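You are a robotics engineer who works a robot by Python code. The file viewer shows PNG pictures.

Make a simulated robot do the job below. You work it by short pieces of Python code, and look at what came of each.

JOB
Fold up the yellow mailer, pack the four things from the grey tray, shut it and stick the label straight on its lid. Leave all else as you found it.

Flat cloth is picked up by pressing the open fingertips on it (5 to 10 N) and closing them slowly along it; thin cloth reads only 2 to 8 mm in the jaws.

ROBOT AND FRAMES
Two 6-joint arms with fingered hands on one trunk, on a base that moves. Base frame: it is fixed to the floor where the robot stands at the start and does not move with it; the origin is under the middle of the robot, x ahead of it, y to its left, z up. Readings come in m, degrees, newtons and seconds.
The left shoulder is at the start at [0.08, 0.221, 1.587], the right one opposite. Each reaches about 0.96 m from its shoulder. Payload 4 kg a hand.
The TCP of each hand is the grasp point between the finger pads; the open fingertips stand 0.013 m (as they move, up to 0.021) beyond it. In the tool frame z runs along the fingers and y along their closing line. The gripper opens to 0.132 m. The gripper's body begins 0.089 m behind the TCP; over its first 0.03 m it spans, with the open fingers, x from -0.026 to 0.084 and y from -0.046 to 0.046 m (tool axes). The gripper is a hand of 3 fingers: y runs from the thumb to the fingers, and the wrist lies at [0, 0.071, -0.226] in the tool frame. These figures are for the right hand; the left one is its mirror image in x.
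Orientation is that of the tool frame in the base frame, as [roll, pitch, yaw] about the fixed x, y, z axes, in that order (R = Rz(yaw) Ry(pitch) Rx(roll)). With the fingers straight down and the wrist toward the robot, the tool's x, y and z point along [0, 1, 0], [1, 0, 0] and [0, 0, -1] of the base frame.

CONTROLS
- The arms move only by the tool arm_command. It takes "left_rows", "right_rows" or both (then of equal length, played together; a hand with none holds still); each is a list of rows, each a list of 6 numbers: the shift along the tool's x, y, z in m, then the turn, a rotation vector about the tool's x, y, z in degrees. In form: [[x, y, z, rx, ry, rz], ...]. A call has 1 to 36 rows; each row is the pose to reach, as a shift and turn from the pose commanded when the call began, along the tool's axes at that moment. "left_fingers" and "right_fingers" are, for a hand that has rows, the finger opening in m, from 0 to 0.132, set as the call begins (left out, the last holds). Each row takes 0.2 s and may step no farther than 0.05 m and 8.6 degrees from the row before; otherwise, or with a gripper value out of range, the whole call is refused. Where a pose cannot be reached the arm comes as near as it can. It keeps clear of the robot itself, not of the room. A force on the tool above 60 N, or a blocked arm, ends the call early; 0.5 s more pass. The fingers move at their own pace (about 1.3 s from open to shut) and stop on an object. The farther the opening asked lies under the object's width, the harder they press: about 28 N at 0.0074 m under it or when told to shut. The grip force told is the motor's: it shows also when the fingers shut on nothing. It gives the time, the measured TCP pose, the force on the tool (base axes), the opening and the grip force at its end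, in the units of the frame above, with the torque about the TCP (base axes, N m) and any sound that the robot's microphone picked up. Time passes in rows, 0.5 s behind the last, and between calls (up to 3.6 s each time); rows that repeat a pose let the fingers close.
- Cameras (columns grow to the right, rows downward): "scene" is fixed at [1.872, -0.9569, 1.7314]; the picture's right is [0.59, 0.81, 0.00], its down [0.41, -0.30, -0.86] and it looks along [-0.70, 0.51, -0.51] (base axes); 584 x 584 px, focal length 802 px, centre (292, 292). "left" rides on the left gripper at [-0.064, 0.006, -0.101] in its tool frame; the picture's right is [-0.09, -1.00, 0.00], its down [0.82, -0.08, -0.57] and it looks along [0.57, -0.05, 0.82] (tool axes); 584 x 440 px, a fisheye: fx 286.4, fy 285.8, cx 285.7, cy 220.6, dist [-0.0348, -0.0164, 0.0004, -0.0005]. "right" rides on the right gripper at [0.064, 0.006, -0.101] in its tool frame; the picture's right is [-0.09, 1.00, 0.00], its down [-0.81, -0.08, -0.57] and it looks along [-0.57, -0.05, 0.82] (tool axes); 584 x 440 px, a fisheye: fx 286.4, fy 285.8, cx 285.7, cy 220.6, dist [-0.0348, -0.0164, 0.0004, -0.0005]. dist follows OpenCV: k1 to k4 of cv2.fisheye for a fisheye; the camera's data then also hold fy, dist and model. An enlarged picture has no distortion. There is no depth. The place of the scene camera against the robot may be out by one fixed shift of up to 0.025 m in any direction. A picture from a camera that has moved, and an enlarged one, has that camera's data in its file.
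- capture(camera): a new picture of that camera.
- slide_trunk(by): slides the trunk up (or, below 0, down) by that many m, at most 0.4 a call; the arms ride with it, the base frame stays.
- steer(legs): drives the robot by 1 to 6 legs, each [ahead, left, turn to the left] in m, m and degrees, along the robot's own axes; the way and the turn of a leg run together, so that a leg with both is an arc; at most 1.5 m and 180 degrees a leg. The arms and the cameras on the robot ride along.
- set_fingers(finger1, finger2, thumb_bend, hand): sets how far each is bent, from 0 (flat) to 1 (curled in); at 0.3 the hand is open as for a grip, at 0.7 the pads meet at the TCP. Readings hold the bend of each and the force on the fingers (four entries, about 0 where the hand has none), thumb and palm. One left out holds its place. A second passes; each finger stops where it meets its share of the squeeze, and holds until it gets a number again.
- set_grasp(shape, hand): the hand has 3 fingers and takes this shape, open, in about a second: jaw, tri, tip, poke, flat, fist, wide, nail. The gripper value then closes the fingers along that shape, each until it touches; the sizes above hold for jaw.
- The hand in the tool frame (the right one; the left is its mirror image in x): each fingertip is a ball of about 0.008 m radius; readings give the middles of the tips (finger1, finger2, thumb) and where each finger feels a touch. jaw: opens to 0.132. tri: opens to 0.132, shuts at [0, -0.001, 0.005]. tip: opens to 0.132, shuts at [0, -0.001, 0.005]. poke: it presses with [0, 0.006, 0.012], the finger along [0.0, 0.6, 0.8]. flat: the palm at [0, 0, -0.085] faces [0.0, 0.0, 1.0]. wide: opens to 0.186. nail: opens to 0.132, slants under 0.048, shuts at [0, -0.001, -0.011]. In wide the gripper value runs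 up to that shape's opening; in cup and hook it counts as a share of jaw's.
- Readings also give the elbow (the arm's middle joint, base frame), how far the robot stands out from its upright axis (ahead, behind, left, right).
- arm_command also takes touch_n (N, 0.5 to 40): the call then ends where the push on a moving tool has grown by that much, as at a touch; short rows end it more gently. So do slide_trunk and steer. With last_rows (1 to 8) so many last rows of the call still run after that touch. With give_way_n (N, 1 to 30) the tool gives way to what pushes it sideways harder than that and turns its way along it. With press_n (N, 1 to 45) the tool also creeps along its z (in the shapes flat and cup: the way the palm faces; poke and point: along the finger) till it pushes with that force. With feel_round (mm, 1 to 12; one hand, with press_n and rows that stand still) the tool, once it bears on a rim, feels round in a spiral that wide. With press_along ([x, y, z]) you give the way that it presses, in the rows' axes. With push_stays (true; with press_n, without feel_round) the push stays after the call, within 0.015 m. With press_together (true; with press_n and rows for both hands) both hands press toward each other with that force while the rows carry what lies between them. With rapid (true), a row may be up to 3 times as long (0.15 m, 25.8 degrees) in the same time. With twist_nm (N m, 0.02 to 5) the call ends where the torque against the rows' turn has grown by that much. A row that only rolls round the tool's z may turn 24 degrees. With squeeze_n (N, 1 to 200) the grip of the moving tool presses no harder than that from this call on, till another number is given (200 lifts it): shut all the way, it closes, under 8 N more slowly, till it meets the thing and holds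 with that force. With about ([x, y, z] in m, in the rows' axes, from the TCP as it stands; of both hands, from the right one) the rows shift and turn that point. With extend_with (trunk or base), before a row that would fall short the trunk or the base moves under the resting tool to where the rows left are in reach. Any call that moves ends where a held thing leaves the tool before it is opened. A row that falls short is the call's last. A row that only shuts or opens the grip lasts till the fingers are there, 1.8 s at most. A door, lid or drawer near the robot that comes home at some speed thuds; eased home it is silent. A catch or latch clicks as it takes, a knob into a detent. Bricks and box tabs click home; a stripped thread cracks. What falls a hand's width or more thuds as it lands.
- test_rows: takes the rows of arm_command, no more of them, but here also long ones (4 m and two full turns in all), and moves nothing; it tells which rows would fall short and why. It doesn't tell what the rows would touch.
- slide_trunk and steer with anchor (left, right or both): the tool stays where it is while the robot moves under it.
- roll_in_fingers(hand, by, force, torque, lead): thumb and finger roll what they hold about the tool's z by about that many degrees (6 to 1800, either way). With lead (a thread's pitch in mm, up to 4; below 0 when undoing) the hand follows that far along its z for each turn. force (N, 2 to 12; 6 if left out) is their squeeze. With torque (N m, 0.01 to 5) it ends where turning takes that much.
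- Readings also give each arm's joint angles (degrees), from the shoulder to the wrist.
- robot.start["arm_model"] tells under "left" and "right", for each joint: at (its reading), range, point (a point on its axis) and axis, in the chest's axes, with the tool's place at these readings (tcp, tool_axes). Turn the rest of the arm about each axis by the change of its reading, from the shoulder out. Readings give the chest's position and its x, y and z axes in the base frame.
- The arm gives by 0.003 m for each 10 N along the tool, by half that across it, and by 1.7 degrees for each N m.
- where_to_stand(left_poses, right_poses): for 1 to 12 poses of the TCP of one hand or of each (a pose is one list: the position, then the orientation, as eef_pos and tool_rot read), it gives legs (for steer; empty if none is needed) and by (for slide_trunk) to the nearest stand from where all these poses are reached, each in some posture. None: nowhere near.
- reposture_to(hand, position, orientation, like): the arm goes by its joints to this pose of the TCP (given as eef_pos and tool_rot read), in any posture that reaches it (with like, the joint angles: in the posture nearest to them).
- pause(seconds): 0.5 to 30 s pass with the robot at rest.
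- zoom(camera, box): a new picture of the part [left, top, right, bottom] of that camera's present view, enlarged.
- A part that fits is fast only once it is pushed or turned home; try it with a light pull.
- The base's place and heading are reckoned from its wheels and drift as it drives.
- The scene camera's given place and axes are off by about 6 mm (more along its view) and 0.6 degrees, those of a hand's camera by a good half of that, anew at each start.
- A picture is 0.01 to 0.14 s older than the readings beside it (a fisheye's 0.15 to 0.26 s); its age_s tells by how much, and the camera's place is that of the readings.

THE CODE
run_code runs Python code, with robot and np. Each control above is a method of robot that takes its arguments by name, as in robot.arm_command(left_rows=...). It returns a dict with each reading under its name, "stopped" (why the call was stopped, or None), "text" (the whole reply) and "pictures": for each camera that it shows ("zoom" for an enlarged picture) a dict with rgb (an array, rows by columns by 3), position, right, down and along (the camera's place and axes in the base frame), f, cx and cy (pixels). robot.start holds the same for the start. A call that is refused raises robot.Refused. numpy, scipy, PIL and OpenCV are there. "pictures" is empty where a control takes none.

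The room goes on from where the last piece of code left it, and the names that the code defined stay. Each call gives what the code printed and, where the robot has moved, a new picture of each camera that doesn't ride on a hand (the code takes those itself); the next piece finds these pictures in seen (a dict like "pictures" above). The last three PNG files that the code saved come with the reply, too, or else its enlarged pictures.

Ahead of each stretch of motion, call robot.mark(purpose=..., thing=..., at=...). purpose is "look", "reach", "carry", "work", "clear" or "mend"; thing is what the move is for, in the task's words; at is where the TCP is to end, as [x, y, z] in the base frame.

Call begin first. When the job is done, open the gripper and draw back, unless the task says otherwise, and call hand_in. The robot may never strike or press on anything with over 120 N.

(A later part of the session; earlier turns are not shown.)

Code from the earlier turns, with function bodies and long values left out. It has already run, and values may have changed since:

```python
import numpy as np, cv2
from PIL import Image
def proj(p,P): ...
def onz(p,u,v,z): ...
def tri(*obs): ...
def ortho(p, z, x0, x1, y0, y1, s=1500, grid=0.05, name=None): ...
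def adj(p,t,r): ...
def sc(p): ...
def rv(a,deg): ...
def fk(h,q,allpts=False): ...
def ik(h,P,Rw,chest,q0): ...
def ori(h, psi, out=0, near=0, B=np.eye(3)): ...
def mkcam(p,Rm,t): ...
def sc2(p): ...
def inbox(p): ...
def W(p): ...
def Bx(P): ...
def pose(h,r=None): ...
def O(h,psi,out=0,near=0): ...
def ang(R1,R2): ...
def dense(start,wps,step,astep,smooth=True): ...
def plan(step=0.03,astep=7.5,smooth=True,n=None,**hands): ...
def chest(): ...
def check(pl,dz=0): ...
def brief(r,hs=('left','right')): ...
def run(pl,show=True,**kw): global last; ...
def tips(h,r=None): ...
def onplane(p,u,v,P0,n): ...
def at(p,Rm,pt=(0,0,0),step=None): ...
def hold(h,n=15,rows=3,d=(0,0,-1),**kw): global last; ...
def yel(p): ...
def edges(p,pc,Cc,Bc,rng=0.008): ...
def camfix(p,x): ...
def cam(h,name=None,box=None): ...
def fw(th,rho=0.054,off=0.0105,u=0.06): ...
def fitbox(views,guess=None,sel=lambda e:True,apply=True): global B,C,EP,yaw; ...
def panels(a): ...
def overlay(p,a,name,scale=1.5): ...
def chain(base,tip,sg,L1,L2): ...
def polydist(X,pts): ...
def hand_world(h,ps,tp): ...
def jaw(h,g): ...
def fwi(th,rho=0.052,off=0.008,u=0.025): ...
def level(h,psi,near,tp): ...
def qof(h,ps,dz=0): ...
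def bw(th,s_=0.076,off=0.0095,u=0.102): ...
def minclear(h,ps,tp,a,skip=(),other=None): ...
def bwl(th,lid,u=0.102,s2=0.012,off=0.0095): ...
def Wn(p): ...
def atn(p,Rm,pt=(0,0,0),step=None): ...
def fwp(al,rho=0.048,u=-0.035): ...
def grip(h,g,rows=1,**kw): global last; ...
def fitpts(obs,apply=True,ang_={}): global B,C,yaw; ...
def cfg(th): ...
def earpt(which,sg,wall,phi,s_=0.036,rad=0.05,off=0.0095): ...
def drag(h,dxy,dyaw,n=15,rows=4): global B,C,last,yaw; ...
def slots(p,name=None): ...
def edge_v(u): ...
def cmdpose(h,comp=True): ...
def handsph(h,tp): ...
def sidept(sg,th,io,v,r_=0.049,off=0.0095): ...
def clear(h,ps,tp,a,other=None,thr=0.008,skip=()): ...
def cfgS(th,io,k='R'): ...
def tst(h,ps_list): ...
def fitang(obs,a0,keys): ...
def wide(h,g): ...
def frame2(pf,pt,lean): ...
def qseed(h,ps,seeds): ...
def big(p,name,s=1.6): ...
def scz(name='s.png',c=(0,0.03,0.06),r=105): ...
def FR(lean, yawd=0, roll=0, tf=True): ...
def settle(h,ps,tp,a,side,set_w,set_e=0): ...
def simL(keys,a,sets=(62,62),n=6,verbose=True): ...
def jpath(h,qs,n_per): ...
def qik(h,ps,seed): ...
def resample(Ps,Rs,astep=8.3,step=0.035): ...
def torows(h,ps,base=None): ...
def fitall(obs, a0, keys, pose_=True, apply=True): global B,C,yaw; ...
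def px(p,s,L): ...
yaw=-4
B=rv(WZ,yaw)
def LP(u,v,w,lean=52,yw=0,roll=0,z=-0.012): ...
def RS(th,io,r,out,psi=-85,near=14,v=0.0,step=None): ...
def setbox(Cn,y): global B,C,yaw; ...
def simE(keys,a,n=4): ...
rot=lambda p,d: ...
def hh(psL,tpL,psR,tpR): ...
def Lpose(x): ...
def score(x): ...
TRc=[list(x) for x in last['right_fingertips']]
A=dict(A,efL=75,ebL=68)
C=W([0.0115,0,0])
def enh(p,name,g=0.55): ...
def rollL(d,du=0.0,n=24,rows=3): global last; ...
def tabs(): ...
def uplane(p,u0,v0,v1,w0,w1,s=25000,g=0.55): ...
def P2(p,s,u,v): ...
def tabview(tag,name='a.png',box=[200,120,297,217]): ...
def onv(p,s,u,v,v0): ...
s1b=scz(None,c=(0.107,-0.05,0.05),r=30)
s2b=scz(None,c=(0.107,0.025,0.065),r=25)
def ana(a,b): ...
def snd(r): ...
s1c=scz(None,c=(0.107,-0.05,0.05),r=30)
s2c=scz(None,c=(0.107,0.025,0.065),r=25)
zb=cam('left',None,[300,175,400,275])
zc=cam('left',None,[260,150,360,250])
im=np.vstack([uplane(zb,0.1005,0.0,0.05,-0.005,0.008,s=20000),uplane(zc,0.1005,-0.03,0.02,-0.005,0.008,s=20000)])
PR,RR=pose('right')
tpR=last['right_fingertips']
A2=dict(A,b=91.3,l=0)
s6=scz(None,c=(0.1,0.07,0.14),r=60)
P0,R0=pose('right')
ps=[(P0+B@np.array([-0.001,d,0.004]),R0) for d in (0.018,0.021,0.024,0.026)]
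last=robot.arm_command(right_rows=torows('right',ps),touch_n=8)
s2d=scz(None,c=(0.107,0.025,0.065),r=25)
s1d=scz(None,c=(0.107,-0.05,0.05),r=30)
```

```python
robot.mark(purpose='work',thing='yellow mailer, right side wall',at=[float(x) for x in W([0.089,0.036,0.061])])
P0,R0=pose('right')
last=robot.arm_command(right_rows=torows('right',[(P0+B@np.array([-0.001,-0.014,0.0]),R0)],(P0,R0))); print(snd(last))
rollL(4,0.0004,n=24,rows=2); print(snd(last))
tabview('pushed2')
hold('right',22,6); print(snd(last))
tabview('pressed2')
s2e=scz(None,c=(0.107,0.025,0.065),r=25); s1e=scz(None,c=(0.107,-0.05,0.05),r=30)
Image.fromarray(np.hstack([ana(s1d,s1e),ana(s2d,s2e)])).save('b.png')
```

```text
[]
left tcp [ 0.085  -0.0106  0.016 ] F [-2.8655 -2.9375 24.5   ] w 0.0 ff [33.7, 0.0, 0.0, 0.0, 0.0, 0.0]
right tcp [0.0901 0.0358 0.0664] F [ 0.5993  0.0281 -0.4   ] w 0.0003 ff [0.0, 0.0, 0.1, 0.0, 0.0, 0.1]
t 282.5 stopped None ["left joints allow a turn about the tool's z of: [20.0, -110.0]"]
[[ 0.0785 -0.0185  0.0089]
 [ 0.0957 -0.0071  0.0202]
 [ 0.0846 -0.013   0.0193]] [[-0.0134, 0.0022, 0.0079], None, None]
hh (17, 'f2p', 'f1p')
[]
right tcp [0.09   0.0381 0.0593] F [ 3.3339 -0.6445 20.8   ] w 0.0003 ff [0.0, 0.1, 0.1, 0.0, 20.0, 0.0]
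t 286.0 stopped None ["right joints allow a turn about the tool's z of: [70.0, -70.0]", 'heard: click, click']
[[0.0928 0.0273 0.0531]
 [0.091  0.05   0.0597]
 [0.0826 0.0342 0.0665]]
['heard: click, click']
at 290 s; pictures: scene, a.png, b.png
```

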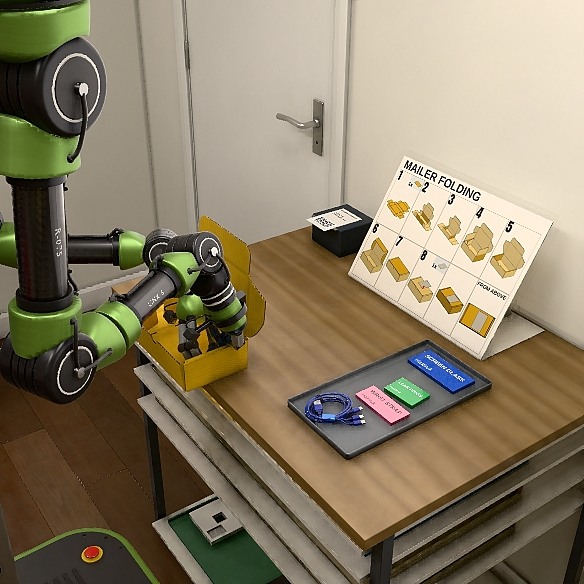

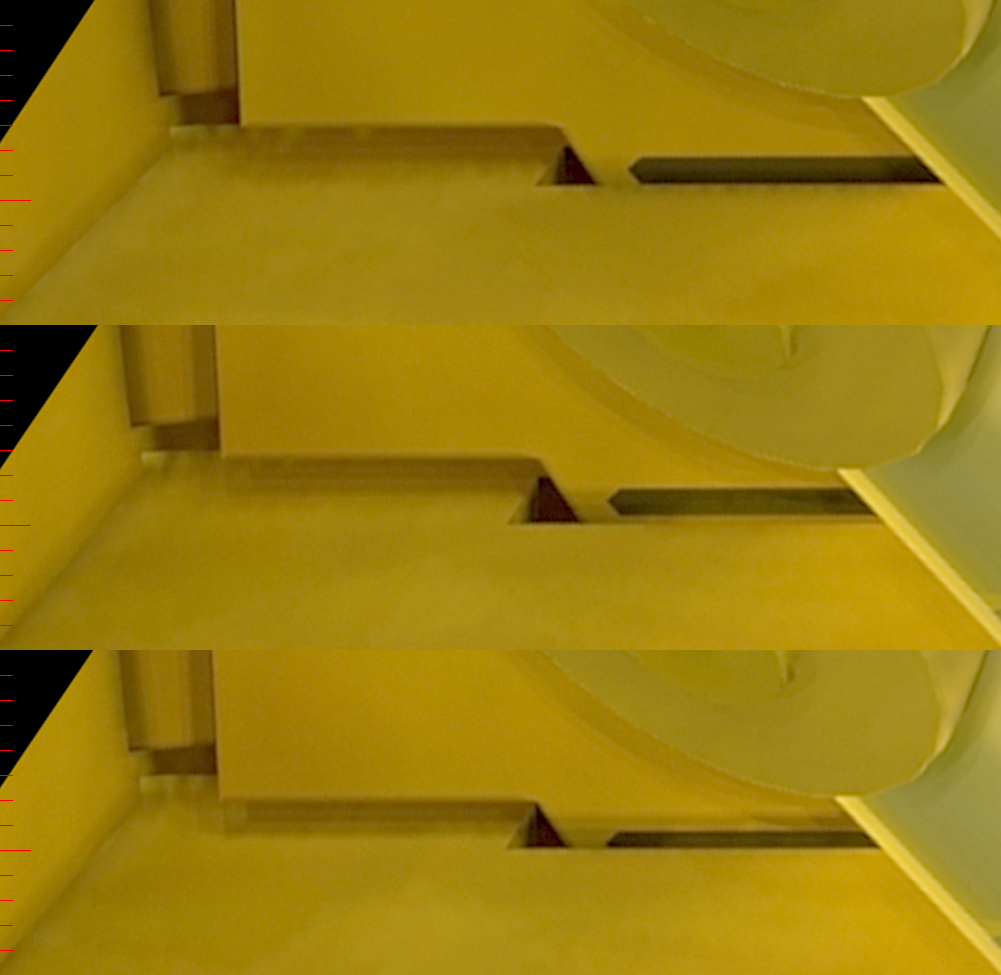

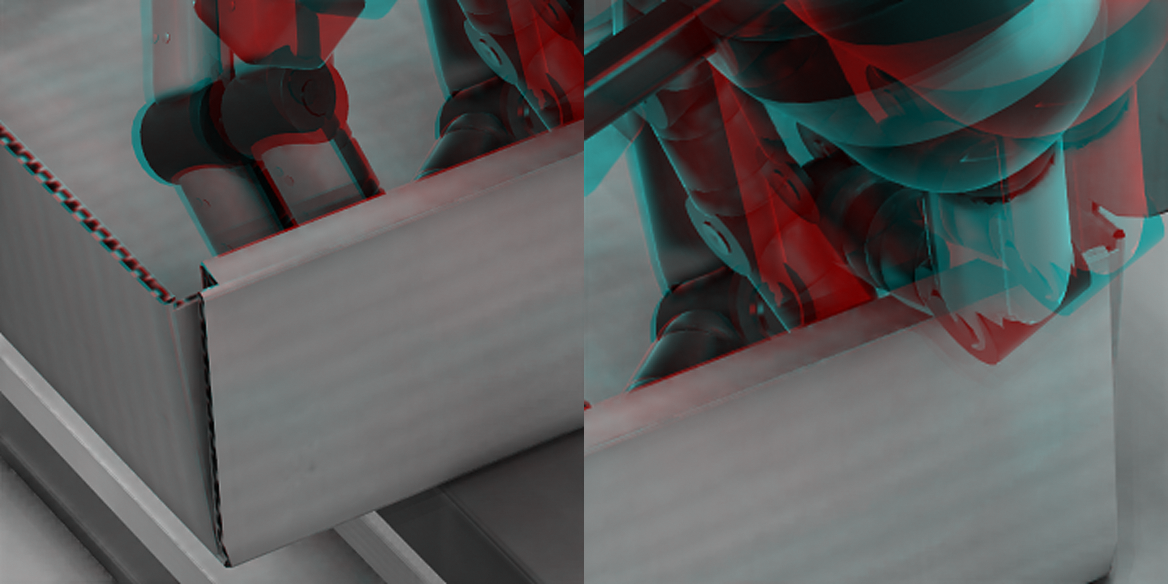

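```python
import linecache
ks=sorted([k for k in linecache.cache if k.startswith('code')],key=lambda k:int(k[4:]))
print(len(ks),ks[0],ks[-1])
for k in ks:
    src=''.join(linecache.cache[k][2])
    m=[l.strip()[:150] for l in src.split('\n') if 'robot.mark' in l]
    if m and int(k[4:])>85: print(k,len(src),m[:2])
```

```text
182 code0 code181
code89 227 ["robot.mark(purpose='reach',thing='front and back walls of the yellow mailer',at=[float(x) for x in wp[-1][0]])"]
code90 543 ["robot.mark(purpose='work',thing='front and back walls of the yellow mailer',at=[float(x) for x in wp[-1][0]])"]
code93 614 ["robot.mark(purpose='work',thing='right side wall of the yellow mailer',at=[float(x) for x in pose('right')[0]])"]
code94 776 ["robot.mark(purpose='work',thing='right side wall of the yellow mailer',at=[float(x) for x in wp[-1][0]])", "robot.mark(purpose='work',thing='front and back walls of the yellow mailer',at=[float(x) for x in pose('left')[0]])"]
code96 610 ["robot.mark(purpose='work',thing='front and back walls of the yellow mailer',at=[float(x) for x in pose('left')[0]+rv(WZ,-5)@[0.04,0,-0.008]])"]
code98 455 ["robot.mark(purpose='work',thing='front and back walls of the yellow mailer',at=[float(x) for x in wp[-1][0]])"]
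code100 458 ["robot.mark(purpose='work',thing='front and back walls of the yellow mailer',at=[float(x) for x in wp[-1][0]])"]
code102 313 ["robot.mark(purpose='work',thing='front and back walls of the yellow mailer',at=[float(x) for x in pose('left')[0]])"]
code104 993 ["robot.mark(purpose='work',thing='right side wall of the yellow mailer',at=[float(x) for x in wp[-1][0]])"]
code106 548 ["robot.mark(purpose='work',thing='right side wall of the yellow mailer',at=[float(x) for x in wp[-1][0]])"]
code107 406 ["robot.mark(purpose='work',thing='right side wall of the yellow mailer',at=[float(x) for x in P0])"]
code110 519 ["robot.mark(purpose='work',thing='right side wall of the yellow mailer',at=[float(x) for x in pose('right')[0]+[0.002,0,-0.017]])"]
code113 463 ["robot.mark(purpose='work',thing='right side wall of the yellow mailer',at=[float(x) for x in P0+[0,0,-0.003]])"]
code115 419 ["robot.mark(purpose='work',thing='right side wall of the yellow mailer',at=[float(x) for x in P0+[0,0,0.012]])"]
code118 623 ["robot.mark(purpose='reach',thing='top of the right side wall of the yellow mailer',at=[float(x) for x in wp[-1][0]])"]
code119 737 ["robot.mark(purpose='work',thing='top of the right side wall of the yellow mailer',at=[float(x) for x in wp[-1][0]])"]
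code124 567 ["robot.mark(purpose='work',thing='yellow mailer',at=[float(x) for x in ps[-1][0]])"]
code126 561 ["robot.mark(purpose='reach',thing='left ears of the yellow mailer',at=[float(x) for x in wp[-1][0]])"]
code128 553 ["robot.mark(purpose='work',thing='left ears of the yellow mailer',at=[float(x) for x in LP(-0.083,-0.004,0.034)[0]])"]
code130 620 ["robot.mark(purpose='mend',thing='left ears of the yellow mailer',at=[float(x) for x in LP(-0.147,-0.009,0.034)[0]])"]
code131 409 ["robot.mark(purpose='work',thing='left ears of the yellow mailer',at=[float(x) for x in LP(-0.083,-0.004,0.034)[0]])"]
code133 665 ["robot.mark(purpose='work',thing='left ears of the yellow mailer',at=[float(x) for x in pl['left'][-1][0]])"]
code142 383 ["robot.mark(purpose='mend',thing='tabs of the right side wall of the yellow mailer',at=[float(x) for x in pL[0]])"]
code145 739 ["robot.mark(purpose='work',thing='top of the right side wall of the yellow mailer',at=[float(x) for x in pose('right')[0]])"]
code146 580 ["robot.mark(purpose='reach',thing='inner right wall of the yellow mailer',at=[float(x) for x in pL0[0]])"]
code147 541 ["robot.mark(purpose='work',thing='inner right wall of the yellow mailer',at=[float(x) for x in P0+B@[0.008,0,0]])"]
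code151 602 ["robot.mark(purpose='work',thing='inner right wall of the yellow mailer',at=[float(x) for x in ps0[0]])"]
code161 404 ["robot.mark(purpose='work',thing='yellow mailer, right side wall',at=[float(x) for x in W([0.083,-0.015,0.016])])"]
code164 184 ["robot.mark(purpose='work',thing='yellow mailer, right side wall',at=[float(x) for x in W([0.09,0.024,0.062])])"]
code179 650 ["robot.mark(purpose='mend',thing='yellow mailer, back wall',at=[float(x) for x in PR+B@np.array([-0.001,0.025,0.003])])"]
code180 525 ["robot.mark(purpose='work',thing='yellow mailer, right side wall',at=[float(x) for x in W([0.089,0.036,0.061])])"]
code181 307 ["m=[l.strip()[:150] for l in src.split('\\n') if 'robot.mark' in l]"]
at 290 s; pictures: none, as the robot has not moved
```

```python
s7=scz(None,c=(0.0,0.0,0.1),r=110)
A=dict(A,f=84,b=84,l=0)
overlay(s7,A,'s.png',1.6)
pR=cam('right'); overlay(pR,A,'r.png',1.6)
print([round(edge_v(u),4) for u in (-.24,-.1,0,.1)])
```

```text
[np.float64(-0.0218), np.float64(-0.0229), np.float64(-0.0237), np.float64(-0.0245)]
at 293 s; pictures: s.png, r.png
```

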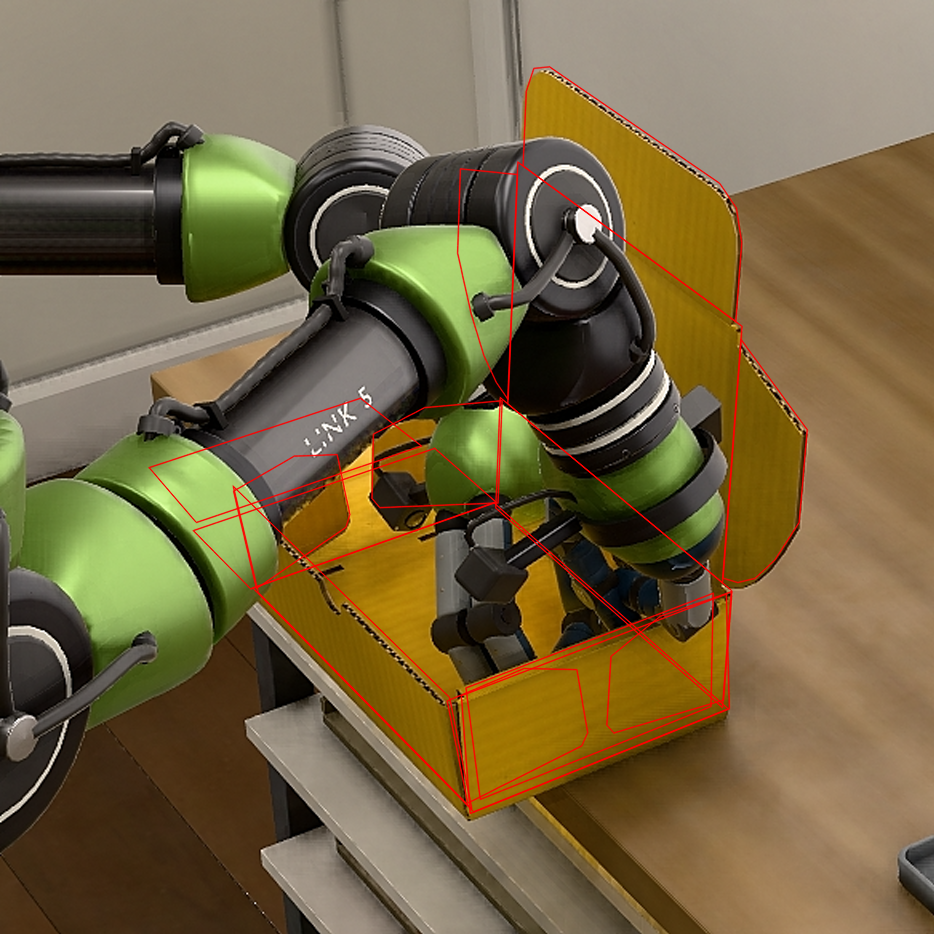

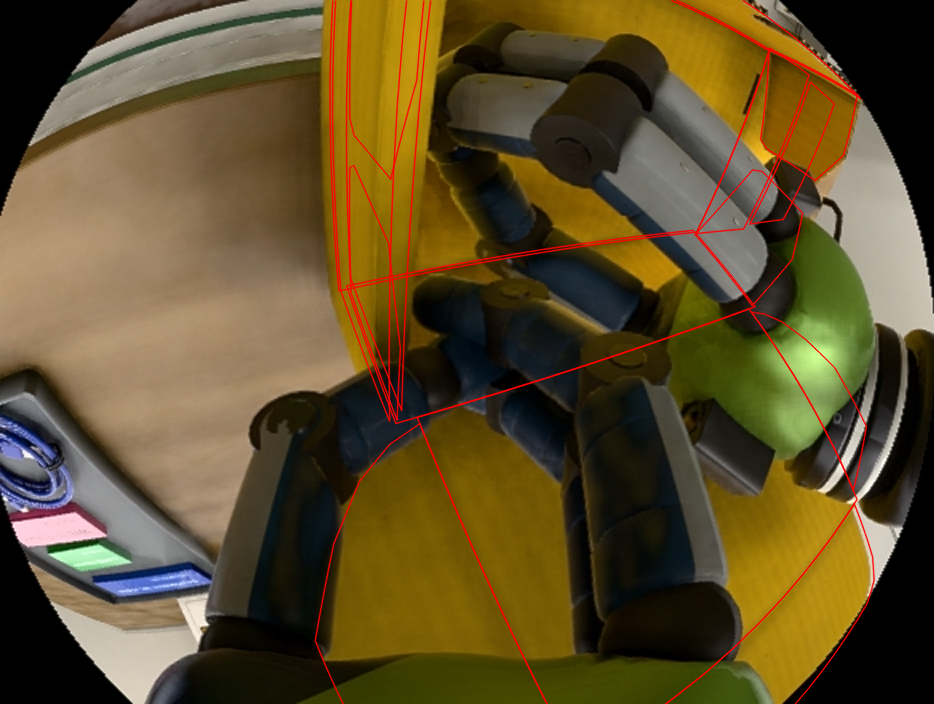

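```python
TL=last['left_fingertips']; TR=last['right_fingertips']
JL=jaw('left',0.062); F2L=np.array(JL[1]); JO=jaw('right',0.132); THO=np.array(JO[2])
PL,RL=pose('left'); PR,RR=pose('right')
wl=[(W([0.066,-0.011,0.035]),RL,0.012),at([0.02,-0.012,0.085],O('left',-14,42,-10)),at([-0.07,-0.03,0.12],O('left',-22,28,8))]
pl1=plan(left=wl,step=0.03); check(pl1)
for ps in pl1['left']: print(np.round(Bx(ps[0]),3),clear('left',ps,TL,A,('right',(PR,RR),TR),thr=0.012))
R0L=O('left',-35,-2,35)
wl2=[at([-0.17,-0.085,0.10],O('left',-33,12,28),F2L),at([-0.215,-0.094,0.045],O('left',-36,3,34),F2L),at([-0.225,-0.084,-0.016],R0L,F2L,0.016)]
RH=O('right',-88,14,10)
wr2=[(PR+B@np.array([0,-0.003,0.022]),RR,0.012),at([0.02,0.008,0.115],O('right',-85,18,11)),at([0.004,0.0,0.06],RH,THO),at([0.003,0.0,0.012],RH,THO,0.014)]
for w_ in wr2: print(tst('right',[w_[:2]]))
for w_ in wl2: print(tst('left',[w_[:2]]))
ps=wr2[-1][:2]; print(np.round([Bx(ps[0]+ps[1]@t) for t in JO],4),clear('right',ps,JO,A,thr=0.02))
```

```text
left rows 9 err 0.0 min margin (18, array([ -17.,  -30.,    0.,  129.,   -4.,  -53., -132.])) end [ -17.  -30.    0.  129.   -4.  -53. -132.]
every row is in reach
left fingertips at the last pose, as now bent (base frame): [[0.638, -0.383, 0.916], [0.657, -0.374, 0.929], [0.647, -0.381, 0.926]]
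[ 0.084 -0.01   0.011] f1T/base:-5 f1T/table:-3 f2T/iR:1 f2T/efR:2 f1d/base:2 f2d/iR:3 f2d/efR:4
[ 0.077 -0.011  0.021] f1T/base:5 f1T/table:7 f2T/iR:8 f2T/efR:9 f2d/iR:10 f2d/efR:11 f2p/OTHER f1p:18
[ 0.068 -0.011  0.033] f2p/OTHER f1p:20
[ 0.054 -0.011  0.051] f2T/OTHER f1d:18
[ 0.032 -0.012  0.075] f2T/OTHER f1p:24
[ 0.01  -0.013  0.091] 
[-0.014 -0.017  0.104] 
[-0.041 -0.022  0.114] 
[-0.07 -0.03  0.12] 
every row is in reach
right hand would fall short: row 1 (row 1: the arm would meet the other arm; short by 0.023 m and 2.0 degrees; the last pose is in reach with the trunk moved by 0.1 m; with extend_with the robot looks for a place from which the ro
right hand would fall short: row 1 (row 1: the arm would meet the other arm; short by 0.093 m and 8.0 degrees; no clear posture reaches the last pose from here; it does with the base -0.071 m ahead and -0.071 to the left; with ext
right hand would fall short: row 1 (row 1: the arm would meet the other arm; short by 0.087 m and 7.0 degrees; no clear posture reaches the last pose from here; it does with the base 0.071 m ahead and 0.071 to the left; it does wi
every row is in reach
left hand would fall short: row 1 (row 1: the arm would meet the robot's body; short by 0.016 m and 3.0 degrees; no clear posture reaches the last pose from here; it does with the base 0.1 m ahead and 0.0 to the left; it does with
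every row is in reach
[[-0.1413 -0.023   0.0434]
 [-0.1421  0.0006  0.0478]
 [ 0.003   0.      0.012 ]] thT/base:4 f1d/efL:4 thT/table:6 f2d/ebL:9 f2T/ebL:10 f1p/efL:11 f2d/efL:11
at 298 s; pictures: scene
```

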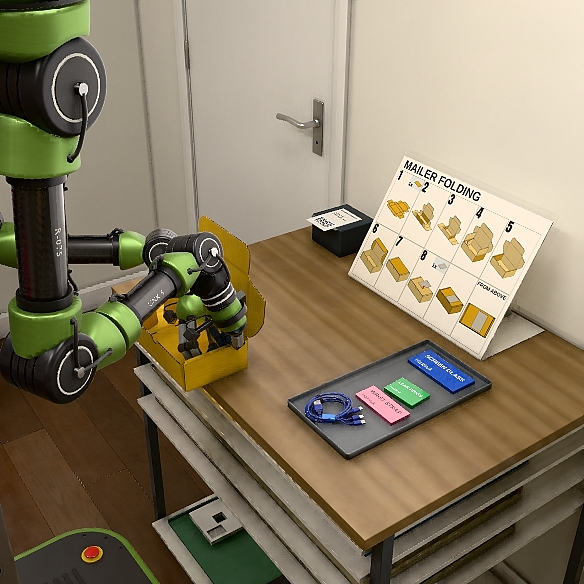

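```python
cp,cR=chest()
def qs(h,ps,dz=0,seed=None,dy=0):
    q=seed if seed is not None else last[h+'_joint angles']
    q,e,mg=ik(h,ps[0],ps[1],(cp+[0,dy,dz],cR),q); return np.round(q),round(e,4),round(mg)
def cfgL(th,io):
    e=lambda r:max(r,min(90,60+th*0.36))
    return dict(A,oL=th,iL=io,efL=e(75),ebL=e(68))
for nr in (35,25,18):
  STL=[(2,0,-0.050,(-35,-2,nr)),(30,0,-0.045,(-35,8,nr-3)),(62,0,-0.04,(-35,21,max(nr-9,16))),(92,0,-0.018,(-38,30,16))]
  print('near',nr)
  for th,io,v,o in STL:
    ps=at(sidept(-1,th,io,v,0.046),O('left',*o),F2L)
    print(th,qs('left',ps),qs('left',ps,0.06)[0][1],clear('left',ps,JL,cfgL(th,io),thr=0.01))
  for p_ in ([-0.215,-0.094,0.045],[-0.225,-0.084,-0.016]):
    ps=at(p_,O('left',-35,-2,nr),F2L); print('app',qs('left',ps),qs('left',ps,0.06)[0][1],clear('left',ps,JL,cfgL(0,0),thr=0.015))
print(qs('right',wr2[-1][:2]),qs('right',wr2[-1][:2],0.06))
```

```text
near 35
2 (array([   2.,  -39.,    0.,  106.,   82.,   21., -235.]), np.float64(0.0), -63) -34.0 f2d/iL:-5 f2T/iL:2 f1d/iL:7
30 (array([  16.,  -40.,    0.,  117.,    3.,  -12., -157.]), np.float64(0.0), 15) -36.0 f2d/iL:-8 f2T/iL:2
62 (array([  16.,  -37.,    0.,  125.,   19.,  -33., -165.]), np.float64(0.0), 7) -35.0 f2d/iL:-4 f2T/iL:2
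92 (array([   3.,  -28.,    0.,  125.,    7.,  -51., -141.]), np.float64(0.0), 22) -27.0 f2T/iL:2 f2d/iL:3
app (array([ -7., -48.,   0., 118., -89., -29., -62.]), np.float64(0.0), 18) -44.0 
app (array([   3.,  -42.,    0.,  105.,   69.,   21., -222.]), np.float64(0.0), -50) -37.0 
near 25
2 (array([  1., -36.,   0., 109., -60., -25., -97.]), np.float64(0.0), 30) -32.0 f2d/iL:-6 f2T/iL:2 f1d/iL:4 f1T/iL:8
30 (array([  12.,  -36.,    0.,  120.,   -9.,  -28., -147.]), np.float64(0.0), 25) -33.0 f2d/iL:-6 f2T/iL:2 f1d/iL:7
62 (array([  12.,  -32.,    0.,  126.,    8.,  -47., -155.]), np.float64(0.0), 17) -31.0 f2d/iL:-6 f2T/iL:2
92 (array([   3.,  -28.,    0.,  125.,    7.,  -51., -141.]), np.float64(0.0), 22) -27.0 f2T/iL:2 f2d/iL:3
app (array([ -5., -45.,   0., 121., -59., -32., -96.]), np.float64(0.0), 21) -41.0 
app (array([  1., -40.,   0., 109., -69., -23., -88.]), np.float64(0.0), 26) -35.0 thT/table:9
near 18
2 (array([   1.,  -33.,    0.,  110.,  -44.,  -32., -115.]), np.float64(0.0), 33) -29.0 f2d/iL:-6 f2T/iL:2 f1d/iL:2 f1T/iL:7 thT/table:8
30 (array([  10.,  -32.,    0.,  120.,  -10.,  -39., -147.]), np.float64(0.0), 25) -30.0 f2d/iL:-6 f2T/iL:2 f1d/iL:5
62 (array([  12.,  -32.,    0.,  126.,    8.,  -47., -155.]), np.float64(0.0), 17) -31.0 f2d/iL:-6 f2T/iL:2
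92 (array([   3.,  -28.,    0.,  125.,    7.,  -51., -141.]), np.float64(0.0), 22) -27.0 f2T/iL:2 f2d/iL:3
app (array([  -4.,  -42.,    0.,  123.,  -45.,  -38., -113.]), np.float64(0.0), 24) -39.0 
app (array([   1.,  -37.,    0.,  111.,  -49.,  -29., -109.]), np.float64(0.0), 29) -33.0 thT/table:2 thd/table:9
(array([ -51.,    3.,    0.,   91.,  -25., -108.,  -42.]), np.float64(0.0), 7) (array([-51.,   4.,   0.,  80., -24., -98., -38.]), np.float64(0.0), 17)
at 298 s; pictures: none, as the robot has not moved
```

```python
FML=(np.array(JL[0])+np.array(JL[1]))/2
JL7=[JL[0],JL[1],[0,-0.009,0.004]]; THL=np.array(JL7[2])
for dz in (0.1,0.13):
  print('dz',dz); sd=None
  for p_,o in (([-0.15,-0.07,0.11],(-28,16,14)),([-0.215,-0.092,0.045],(-33,4,22)),([-0.225,-0.084,-0.016],(-35,-2,26))):
    ps=at(p_,O('left',*o),F2L); r=qs('left',ps,dz,sd); sd=r[0]; print('app',r,clear('left',ps,JL,cfgL(0,0),thr=0.015))
  for th,io,v,o in [(2,0,-0.056,(-35,-2,26)),(30,0,-0.05,(-35,8,25)),(62,0,-0.04,(-36,21,21)),(92,0,-0.018,(-42,30,17))]:
    ps=at(sidept(-1,th,io,v,0.046),O('left',*o),F2L); r=qs('left',ps,dz,sd); sd=r[0]
    print(th,r,clear('left',ps,JL,cfgL(th,io),thr=0.012),'|',clear('left',ps,JL7,cfgL(th,io),thr=0.012))
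  for th,io,r_,o in [(91,20,0.038,(-60,25,17)),(91,45,0.033,(-75,18,16)),(91,66,0.032,(-77,14,17))]:
    ps=at(sidept(-1,th,io,0,r_),O('left',*o),FML); r=qs('left',ps,dz,sd); sd=r[0]; print('roll',io,r,clear('left',ps,JL7,cfgL(th,io),thr=0.012))
  for p_,o in (([-0.1215,0.010,0.071],(-78,13,17)),([-0.1182,0.005,0.027],(-83,10,14)),([-0.119,0.005,0.0155],(-84,4,12))):
    ps=at(p_,O('left',*o),THL); r=qs('left',ps,dz,sd); sd=r[0]; print('down',r)
  print('R',qs('right',wr2[-1][:2],dz))
  for u,o in ((0.01,(-85,30,10)),(0.015,(-85,24,10))):
    ps=at([u,0,0.008],O('right',*o),np.array(TRc[2])); print('R pin',qs('right',ps,dz),[clear('right',ps,TRc,cfgL(90,io),thr=0.015) for io in (60,90)])
print(TRc)
```

```text
dz 0.1
app (array([   1.,  -34.,    0.,  114.,   -6.,  -31., -145.]), np.float64(0.0), 27) 
app (array([  10.,  -37.,    0.,  102.,  -46.,  -10., -112.]), np.float64(0.0), 29) 
app (array([   2.,  -32.,    0.,   85., -109.,  -22.,  -44.]), np.float64(0.0), 34) thT/table:10
2 (array([   1.,  -29.,    0.,   86., -100.,  -22.,  -54.]), np.float64(0.0), 37) f2d/iL:-5 f2T/iL:2 f1d/iL:9 f1T/iL:10 | f2d/iL:-5 f2T/iL:2 thT/table:5 f1d/iL:9 f1T/iL:10
30 (array([  14.,  -32.,    0.,   99., -196.,    8.,   40.]), np.float64(0.0), -32) f2d/iL:-5 f2T/iL:2 f1d/iL:12 | f2d/iL:-5 f2T/iL:2 f1d/iL:12
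62 (array([  14.,  -31.,    0.,  107., -162.,   25.,   15.]), np.float64(0.0), 2) f2d/iL:-5 f2T/iL:2 f2p/iL:12 | f2d/iL:-5 f2T/iL:2 f2p/iL:12
92 (array([   3.,  -27.,    0.,  107., -174.,   35.,   42.]), np.float64(0.0), -10) f2T/iL:2 f2d/iL:3 | f2T/iL:2 f2d/iL:3
roll 20 (array([  -9.,  -23.,    0.,  106., -199.,   51.,   81.]), np.float64(0.0), -35) f2T/iL:-1 f2d/iL:1 f1T/iL:5 f1d/iL:7
roll 45 (array([ -19.,  -20.,    0.,  105., -210.,   69.,  104.]), np.float64(0.0), -46) f1T/iL:1 f2T/iL:3 f1d/iL:6 f2d/iL:7
roll 66 (array([ -25.,  -19.,    0.,  103., -215.,   74.,  112.]), np.float64(0.0), -51) f1T/iL:-1 f2T/iL:5 f1d/iL:6 f2d/iL:11
down (array([ -26.,  -18.,    0.,  100., -216.,   74.,  116.]), np.float64(0.0), -52)
down (array([ -28.,  -14.,    0.,   90., -216.,   77.,  123.]), np.float64(0.0), -52)
down (array([ -32.,  -10.,    0.,   84., -219.,   83.,  126.]), np.float64(0.0), -55)
R (array([-51.,   6.,   0.,  70., -24., -92., -35.]), np.float64(0.0), 23)
R pin (array([-34.,  -7.,   0.,  79., -17., -68., -53.]), np.float64(0.0), 47) ['f1T/base:-7 f1T/table:-5 f2T/base:-3 f2T/table:-1 thT/base:0 thd/base:0 f1d/base:0', 'f1T/base:-7 f1T/table:-5 f2T/base:-3 f2T/table:-1 thT/base:0 thd/base:0 f1d/base:0']
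R pin (array([-37.,  -6.,   0.,  79., -21., -74., -49.]), np.float64(0.0), 41) ['f1T/base:-6 f1T/table:-4 f2T/base:-3 f2T/table:-1 thT/base:0 f1d/base:1 thd/base:1', 'f1T/base:-6 f1T/table:-4 f2T/base:-3 f2T/table:-1 thT/base:0 f1d/base:1 thd/base:1']
dz 0.13
app (array([   1.,  -33.,    0.,  108.,   -7.,  -27., -144.]), np.float64(0.0), 28) 
app (array([ 10., -35.,   0.,  95., -69.,  -8., -89.]), np.float64(0.0), 31) 
app (array([   2.,  -28.,    0.,   77., -120.,  -24.,  -33.]), np.float64(0.0), 38) thT/table:10
2 (array([   1.,  -26.,    0.,   78., -112.,  -23.,  -41.]), np.float64(0.0), 40) f2d/iL:-5 f2T/iL:2 f1d/iL:9 f1T/iL:10 | f2d/iL:-5 f2T/iL:2 thT/table:5 f1d/iL:9 f1T/iL:10
30 (array([  14.,  -30.,    0.,   92., -213.,    4.,   57.]), np.float64(0.0), -49) f2d/iL:-5 f2T/iL:2 f1d/iL:12 | f2d/iL:-5 f2T/iL:2 f1d/iL:12
62 (array([  14.,  -29.,    0.,  101., -159.,   21.,   11.]), np.float64(0.0), 5) f2d/iL:-5 f2T/iL:2 f2p/iL:12 | f2d/iL:-5 f2T/iL:2 f2p/iL:12
92 (array([   3.,  -25.,    0.,  101., -173.,   31.,   41.]), np.float64(0.0), -9) f2T/iL:2 f2d/iL:3 | f2T/iL:2 f2d/iL:3
roll 20 (array([  -9.,  -21.,    0.,  100., -201.,   47.,   83.]), np.float64(0.0), -37) f2T/iL:-1 f2d/iL:1 f1T/iL:5 f1d/iL:7
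roll 45 (array([ -19.,  -19.,    0.,   99., -211.,   65.,  107.]), np.float64(0.0), -47) f1T/iL:1 f2T/iL:3 f1d/iL:6 f2d/iL:7
roll 66 (array([ -25.,  -18.,    0.,   97., -216.,   70.,  115.]), np.float64(0.0), -52) f1T/iL:-1 f2T/iL:5 f1d/iL:6 f2d/iL:11
down (array([ -26.,  -17.,    0.,   94., -217.,   70.,  119.]), np.float64(0.0), -53)
down (array([ -28.,  -12.,    0.,   83., -217.,   73.,  126.]), np.float64(0.0), -53)
down (array([ -32.,   -8.,    0.,   76., -219.,   79.,  130.]), np.float64(0.0), -55)
R (array([-51.,   8.,   0.,  62., -24., -86., -32.]), np.float64(0.0), 29)
R pin (array([-34.,  -5.,   0.,  72., -17., -63., -51.]), np.float64(0.0), 52) ['f1T/base:-7 f1T/table:-5 f2T/base:-3 f2T/table:-1 thT/base:0 thd/base:0 f1d/base:0', 'f1T/base:-7 f1T/table:-5 f2T/base:-3 f2T/table:-1 thT/base:0 thd/base:0 f1d/base:0']
R pin (array([-37.,  -4.,   0.,  71., -22., -68., -47.]), np.float64(0.0), 47) ['f1T/base:-6 f1T/table:-4 f2T/base:-3 f2T/table:-1 thT/base:0 f1d/base:1 thd/base:1', 'f1T/base:-6 f1T/table:-4 f2T/base:-3 f2T/table:-1 thT/base:0 f1d/base:1 thd/base:1']
[[0.0123, -0.0054, -0.0014], [-0.012, -0.0001, 0.0031], [-0.0005, 0.0034, -0.001]]
at 298 s; pictures: none, as the robot has not moved
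```

```python
def lpath(nr,psi=-35):
    wp=[at([-0.15,-0.075,0.10],O('left',-28,16,8),F2L),at([-0.21,-0.09,0.035],O('left',psi+2,6,nr-8),F2L),at([-0.225,-0.084,-0.016],O('left',psi,0,nr),F2L)]
    for th,io,v,o in [(2,0,-0.057,(psi,0,nr)),(30,0,-0.052,(psi,8,nr-2)),(62,0,-0.04,(psi-1,21,min(nr-4,19))),(92,0,-0.018,(psi-7,30,16))]:
        wp.append(at(sidept(-1,th,io,v,0.046),O('left',*o),F2L))
    return wp
def scan(h,wp,off,q0):
    T,fp,fr=dense(wp[0],wp[1:],0.03,6); s=np.linspace(0,T,int(T)+2); q=np.array(q0,float); Q=[]
    for P,Rm in zip(fp(s),fr(np.clip(s,0,T)).as_matrix()):
        q,e,mg=ik(h,P,Rm,(cp+off,cR),q); Q.append(np.r_[q,mg])
    Q=np.array(Q); return 'q2min %d q6max %d q5 %d..%d q7 %d..%d mg %d'%(Q[:,1].min(),Q[:,5].max(),Q[:,4].min(),Q[:,4].max(),Q[:,6].min(),Q[:,6].max(),Q[:,7].min())
for nr in (26,20):
  for off in ([0,0,0.05],[0,-0.04,0.0],[0,-0.04,0.05],[0.06,-0.03,0.03],[0.1,0,0.05],[-0.06,0,0.05]):
    print(nr,off,scan('left',lpath(nr),np.array(off),[0,-34,0,114,-6,-31,-145]))
for nr in (26,20):
    for i in (2,3,4): print(nr,clear('left',lpath(nr)[i],JL,cfgL([0,0,0,2,30][i],0),thr=0.012))
```

```text
26 [0, 0, 0.05] q2min -38 q6max -11 q5 -87..11 q7 -158..-67 mg 13
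26 [0, -0.04, 0.0] q2min -34 q6max -19 q5 -56..6 q7 -152..-100 mg 19
26 [0, -0.04, 0.05] q2min -32 q6max -15 q5 -77..7 q7 -153..-78 mg 18
26 [0.06, -0.03, 0.03] q2min -32 q6max -8 q5 10..42 q7 -209..-153 mg -37
26 [0.1, 0, 0.05] q2min -31 q6max -21 q5 22..76 q7 -252..-169 mg -80
26 [-0.06, 0, 0.05] q2min -37 q6max -30 q5 -77..-11 q7 -122..-62 mg 26
20 [0, 0, 0.05] q2min -35 q6max -19 q5 -60..8 q7 -154..-96 mg 17
20 [0, -0.04, 0.0] q2min -32 q6max -26 q5 -41..5 q7 -150..-116 mg 20
20 [0, -0.04, 0.05] q2min -29 q6max -21 q5 -54..5 q7 -151..-102 mg 20
20 [0.06, -0.03, 0.03] q2min -29 q6max -14 q5 0..20 q7 -177..-153 mg -5
20 [0.1, 0, 0.05] q2min -29 q6max -20 q5 22..53 q7 -229..-169 mg -57
20 [-0.06, 0, 0.05] q2min -34 q6max -36 q5 -66..-11 q7 -124..-75 mg 26
26 thT/table:8
26 f2d/iL:-4 f2T/iL:2 f1d/iL:10 f1T/iL:11
26 f2d/iL:-5 f2T/iL:2
20 thT/table:2 thd/table:9
20 f2d/iL:-5 f2T/iL:2 thT/table:8 f1d/iL:9 f1T/iL:10
20 f2d/iL:-6 f2T/iL:2 f1d/iL:11
at 298 s; pictures: none, as the robot has not moved
```

```python
for nr in (24,21):
  for off in ([-0.045,-0.016,0.0],[-0.045,-0.016,0.04],[-0.045,-0.016,0.08],[-0.02,-0.016,0.04]):
    print(nr,off,scan('left',lpath(nr),np.array(off),[0,-34,0,114,-6,-31,-145]), np.round(ik('right',*wr2[-1][:2],(cp+off,cR),last['right_joint angles'])[0]))
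off=np.array([-0.045,-0.016,0.06]); q=[3,-27,0,120,0,-50,-140]
for th,io,r_,o in [(91,20,0.038,(-60,25,17)),(91,45,0.033,(-75,18,16)),(91,66,0.032,(-77,14,17))]:
    ps=at(sidept(-1,th,io,0,r_),O('left',*o),FML); q,e,mg=ik('left',*ps,(cp+off,cR),q); print(np.round(q),round(mg))
for p_,o in (([-0.1215,0.010,0.071],(-78,13,17)),([-0.1182,0.005,0.027],(-83,10,14)),([-0.119,0.005,0.0155],(-84,4,12))):
    ps=at(p_,O('left',*o),THL); q,e,mg=ik('left',*ps,(cp+off,cR),q); print(np.round(q),round(mg))
```

```text
24 [-0.045, -0.016, 0.0] q2min -37 q6max -34 q5 -65..-5 q7 -132..-82 mg 18 [ -45.   -0.    0.   95.  -26. -106.  -48.]
24 [-0.045, -0.016, 0.04] q2min -35 q6max -30 q5 -72..-6 q7 -131..-73 mg 25 [ -45.    0.    0.   88.  -26. -100.  -45.]
24 [-0.045, -0.016, 0.08] q2min -32 q6max -25 q5 -80..-7 q7 -129..-63 mg 32 [-45.   2.   0.  79. -25. -93. -42.]
24 [-0.02, -0.016, 0.04] q2min -35 q6max -23 q5 -72..1 q7 -144..-79 mg 25 [ -48.    3.    0.   84.  -25. -100.  -42.]
21 [-0.045, -0.016, 0.0] q2min -35 q6max -37 q5 -58..-5 q7 -133..-90 mg 18 [ -45.   -0.    0.   95.  -26. -106.  -48.]
21 [-0.045, -0.016, 0.04] q2min -33 q6max -33 q5 -65..-6 q7 -132..-81 mg 25 [ -45.    0.    0.   88.  -26. -100.  -45.]
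21 [-0.045, -0.016, 0.08] q2min -32 q6max -28 q5 -73..-7 q7 -130..-71 mg 32 [-45.   2.   0.  79. -25. -93. -42.]
21 [-0.02, -0.016, 0.04] q2min -34 q6max -27 q5 -63..0 q7 -143..-89 mg 25 [ -48.    3.    0.   84.  -25. -100.  -42.]
[-18. -19.   0. 111. -23. -62. -92.] 36
[-26. -16.   0. 108. -30. -80. -73.] 35
[-31. -14.   0. 106. -35. -84. -67.] 31
[-33. -14.   0. 104. -35. -84. -64.] 31
[-34. -10.   0.  93. -35. -87. -57.] 28
[-37.  -6.   0.  87. -38. -92. -54.] 23
at 298 s; pictures: none, as the robot has not moved
```

```python
robot.mark(purpose='carry',thing='yellow mailer',at=[float(x) for x in W([0.13,0.006,0.016])])
hold('left',9,2)
PL,RL=pose('left'); PR,RR=pose('right'); D=B@np.array([0.045,0.016,0])
sL=[0,0.12,0.4,0.72,0.93,1.0]; upR=[0.011,0.018,0.021,0.022,0.022,0.022]
rl=torows('left',[(PL+D*s_,RL) for s_ in sL],(PL,RL)); rr=torows('right',[(PR+D*s_+[0,0,z_],RR) for s_,z_ in zip(sL,upR)],(PR,RR))
print(robot.test_rows(left_rows=rl,right_rows=rr)['text'][:200])
last=robot.arm_command(left_rows=rl,right_rows=rr); setbox(C+D,yaw); brief(last); print(tips('left'),tips('right'))
tabview('after')
s7=scz(None,c=(0.0,0.0,0.1),r=110); overlay(s7,A,'s.png',1.6)
```

```text
left tcp [ 0.085  -0.0123  0.0171] F [-1.7356  0.7195 10.5   ] w 0.0 ff [21.7, 0.0, 0.0, 0.0, 0.1, 0.0]
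t 299.5 stopped None ["left joints allow a turn about the tool's z of: [30.0, -110.0]"]
[[ 0.0781 -0.0194  0.0095]
 [ 0.0947 -0.0088  0.0231]
 [ 0.0846 -0.0148  0.0204]]
every row is in reach
left fingertips at the last pose, as now bent (base frame): [[0.841, -0.357, 0.809], [0.858, -0.348, 0.822], [0.848, -0.354, 0.819]]
right fingertips at the last pose, as now ben
left tcp [ 0.0839 -0.0122  0.0165] F [-4.0065 -2.09   12.2   ] w 0.0 ff [22.4, 0.1, 0.0, 0.1, 0.0, 0.1]
right tcp [0.0907 0.0352 0.0714] F [ 0.8225 -0.462   0.4   ] w 0.0003 ff [0.0, 0.0, 0.1, 0.0, 0.0, 0.0]
t 302.7 stopped None ["left joints allow a turn about the tool's z of: [30.0, -310.0]", "right joints allow a turn about the tool's z of: [50.0, -70.0]"]
[[ 0.0772 -0.0187  0.0085]
 [ 0.0947 -0.0092  0.0211]
 [ 0.0836 -0.0147  0.0198]] [[0.0942 0.0249 0.0654]
 [0.0922 0.0475 0.0717]
 [0.0844 0.0328 0.0766]]
at 305 s; pictures: scene, a.png, s.png
```

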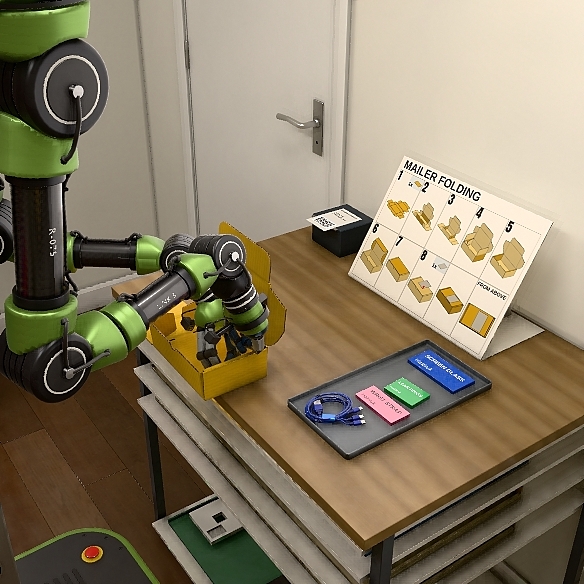

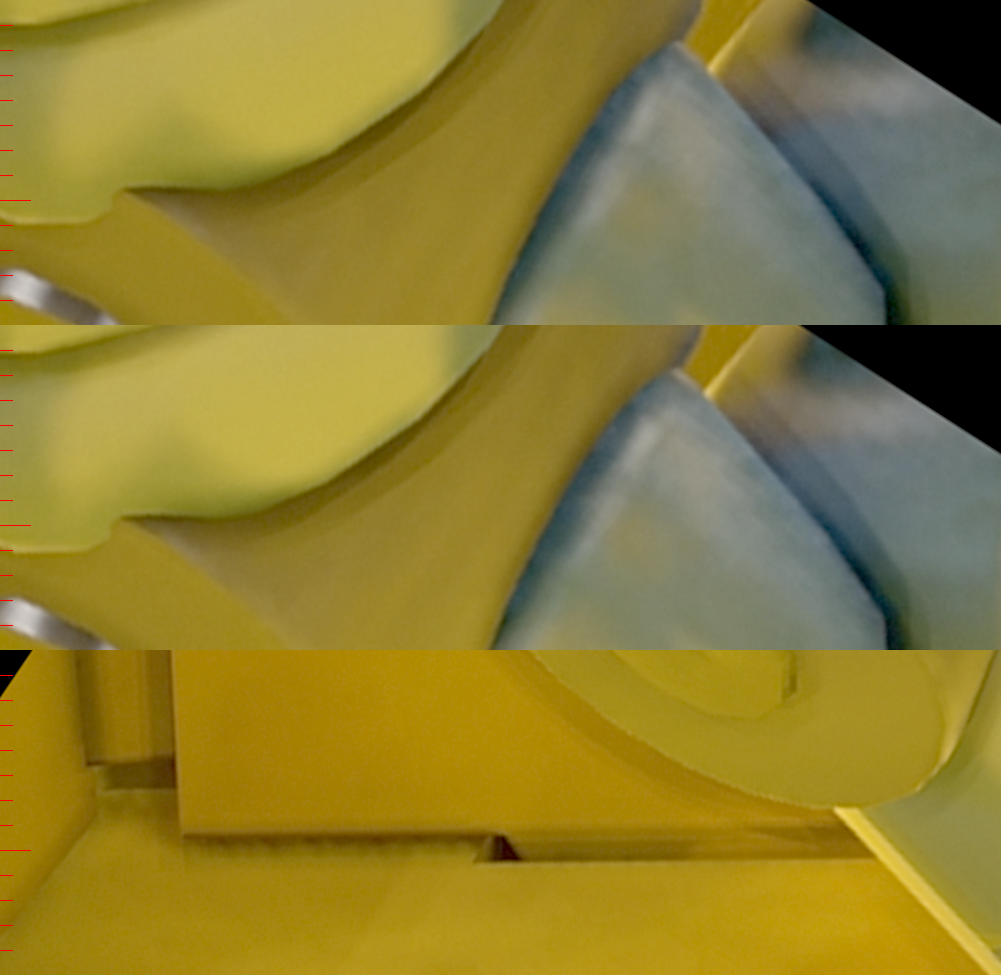

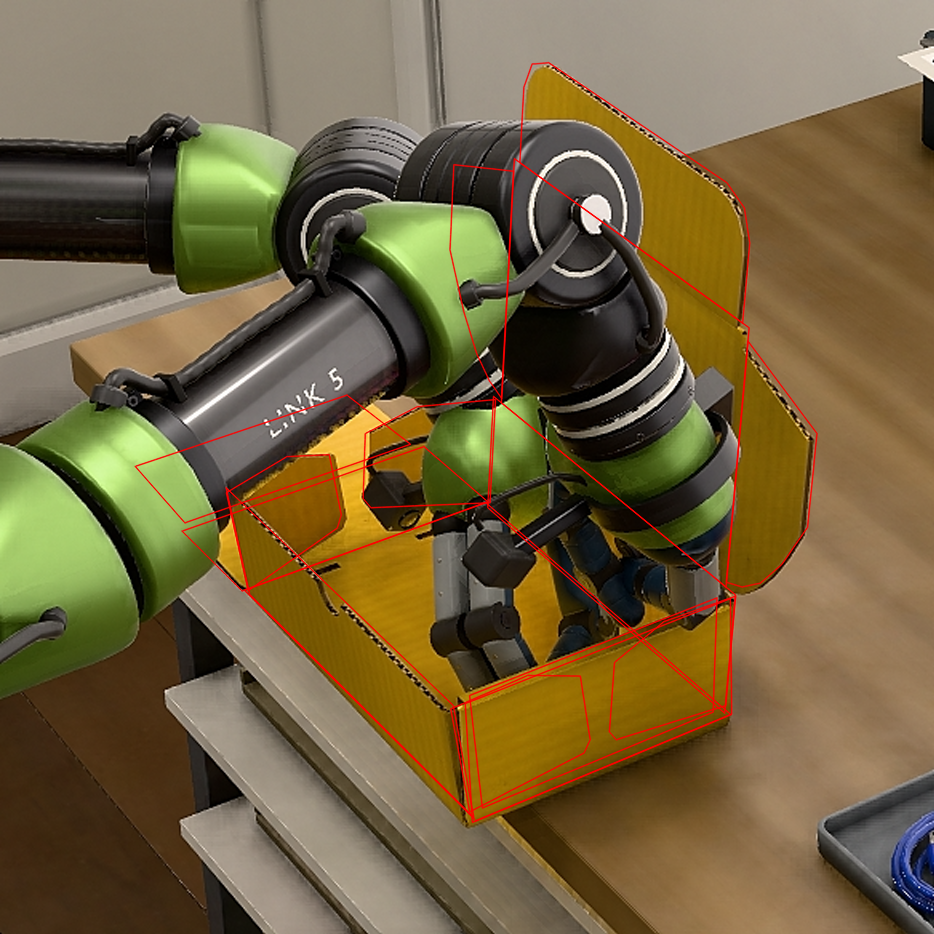

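```python
robot.mark(purpose='clear',thing='yellow mailer',at=[float(x) for x in W([0.07,-0.012,0.105])])
PL,RL=pose('left')
last=robot.arm_command(left_rows=torows('left',[(PL+B@np.array([-0.003,0,0.004]),RL),(PL+B@np.array([-0.014,0,0.012]),RL)]))
last=robot.slide_trunk(by=0.08); brief(last); print(tips('left'),tips('right'),last['chest position'])
pL=cam('left'); pR=cam('right'); s7=scz(None,c=(-0.04,0.0,0.05),r=110)
ob=slots(pL)+slots(pR)+slots(s7); print([o[3] for o in ob])
A=dict(A,f=86,b=86); overlay(s7,A,'s.png',1.6); overlay(pL,A,'l.png',1.6); overlay(pR,A,'r.png',1.6)
```

```text
left tcp [ 0.0699 -0.0138  0.1098] F [0.4713 0.6228 0.4   ] w 0.0 ff [0.0, 0.0, 0.1, 0.0, 0.0, 0.0]
right tcp [0.0909 0.0359 0.1492] F [-0.3808 -0.4183 -0.3   ] w 0.0003 ff [0.0, 0.0, 0.1, 0.1, 0.0, 0.0]
t 308.4 stopped None []
[[ 0.0631 -0.0203  0.1018]
 [ 0.0807 -0.0108  0.1144]
 [ 0.0704 -0.0164  0.1111]] [[0.0943 0.0256 0.1432]
 [0.0924 0.0482 0.1495]
 [0.0846 0.0335 0.1544]] [0.7209, -0.7207, 1.5296]
[]
at 311 s; pictures: scene, s.png, l.png, r.png
```

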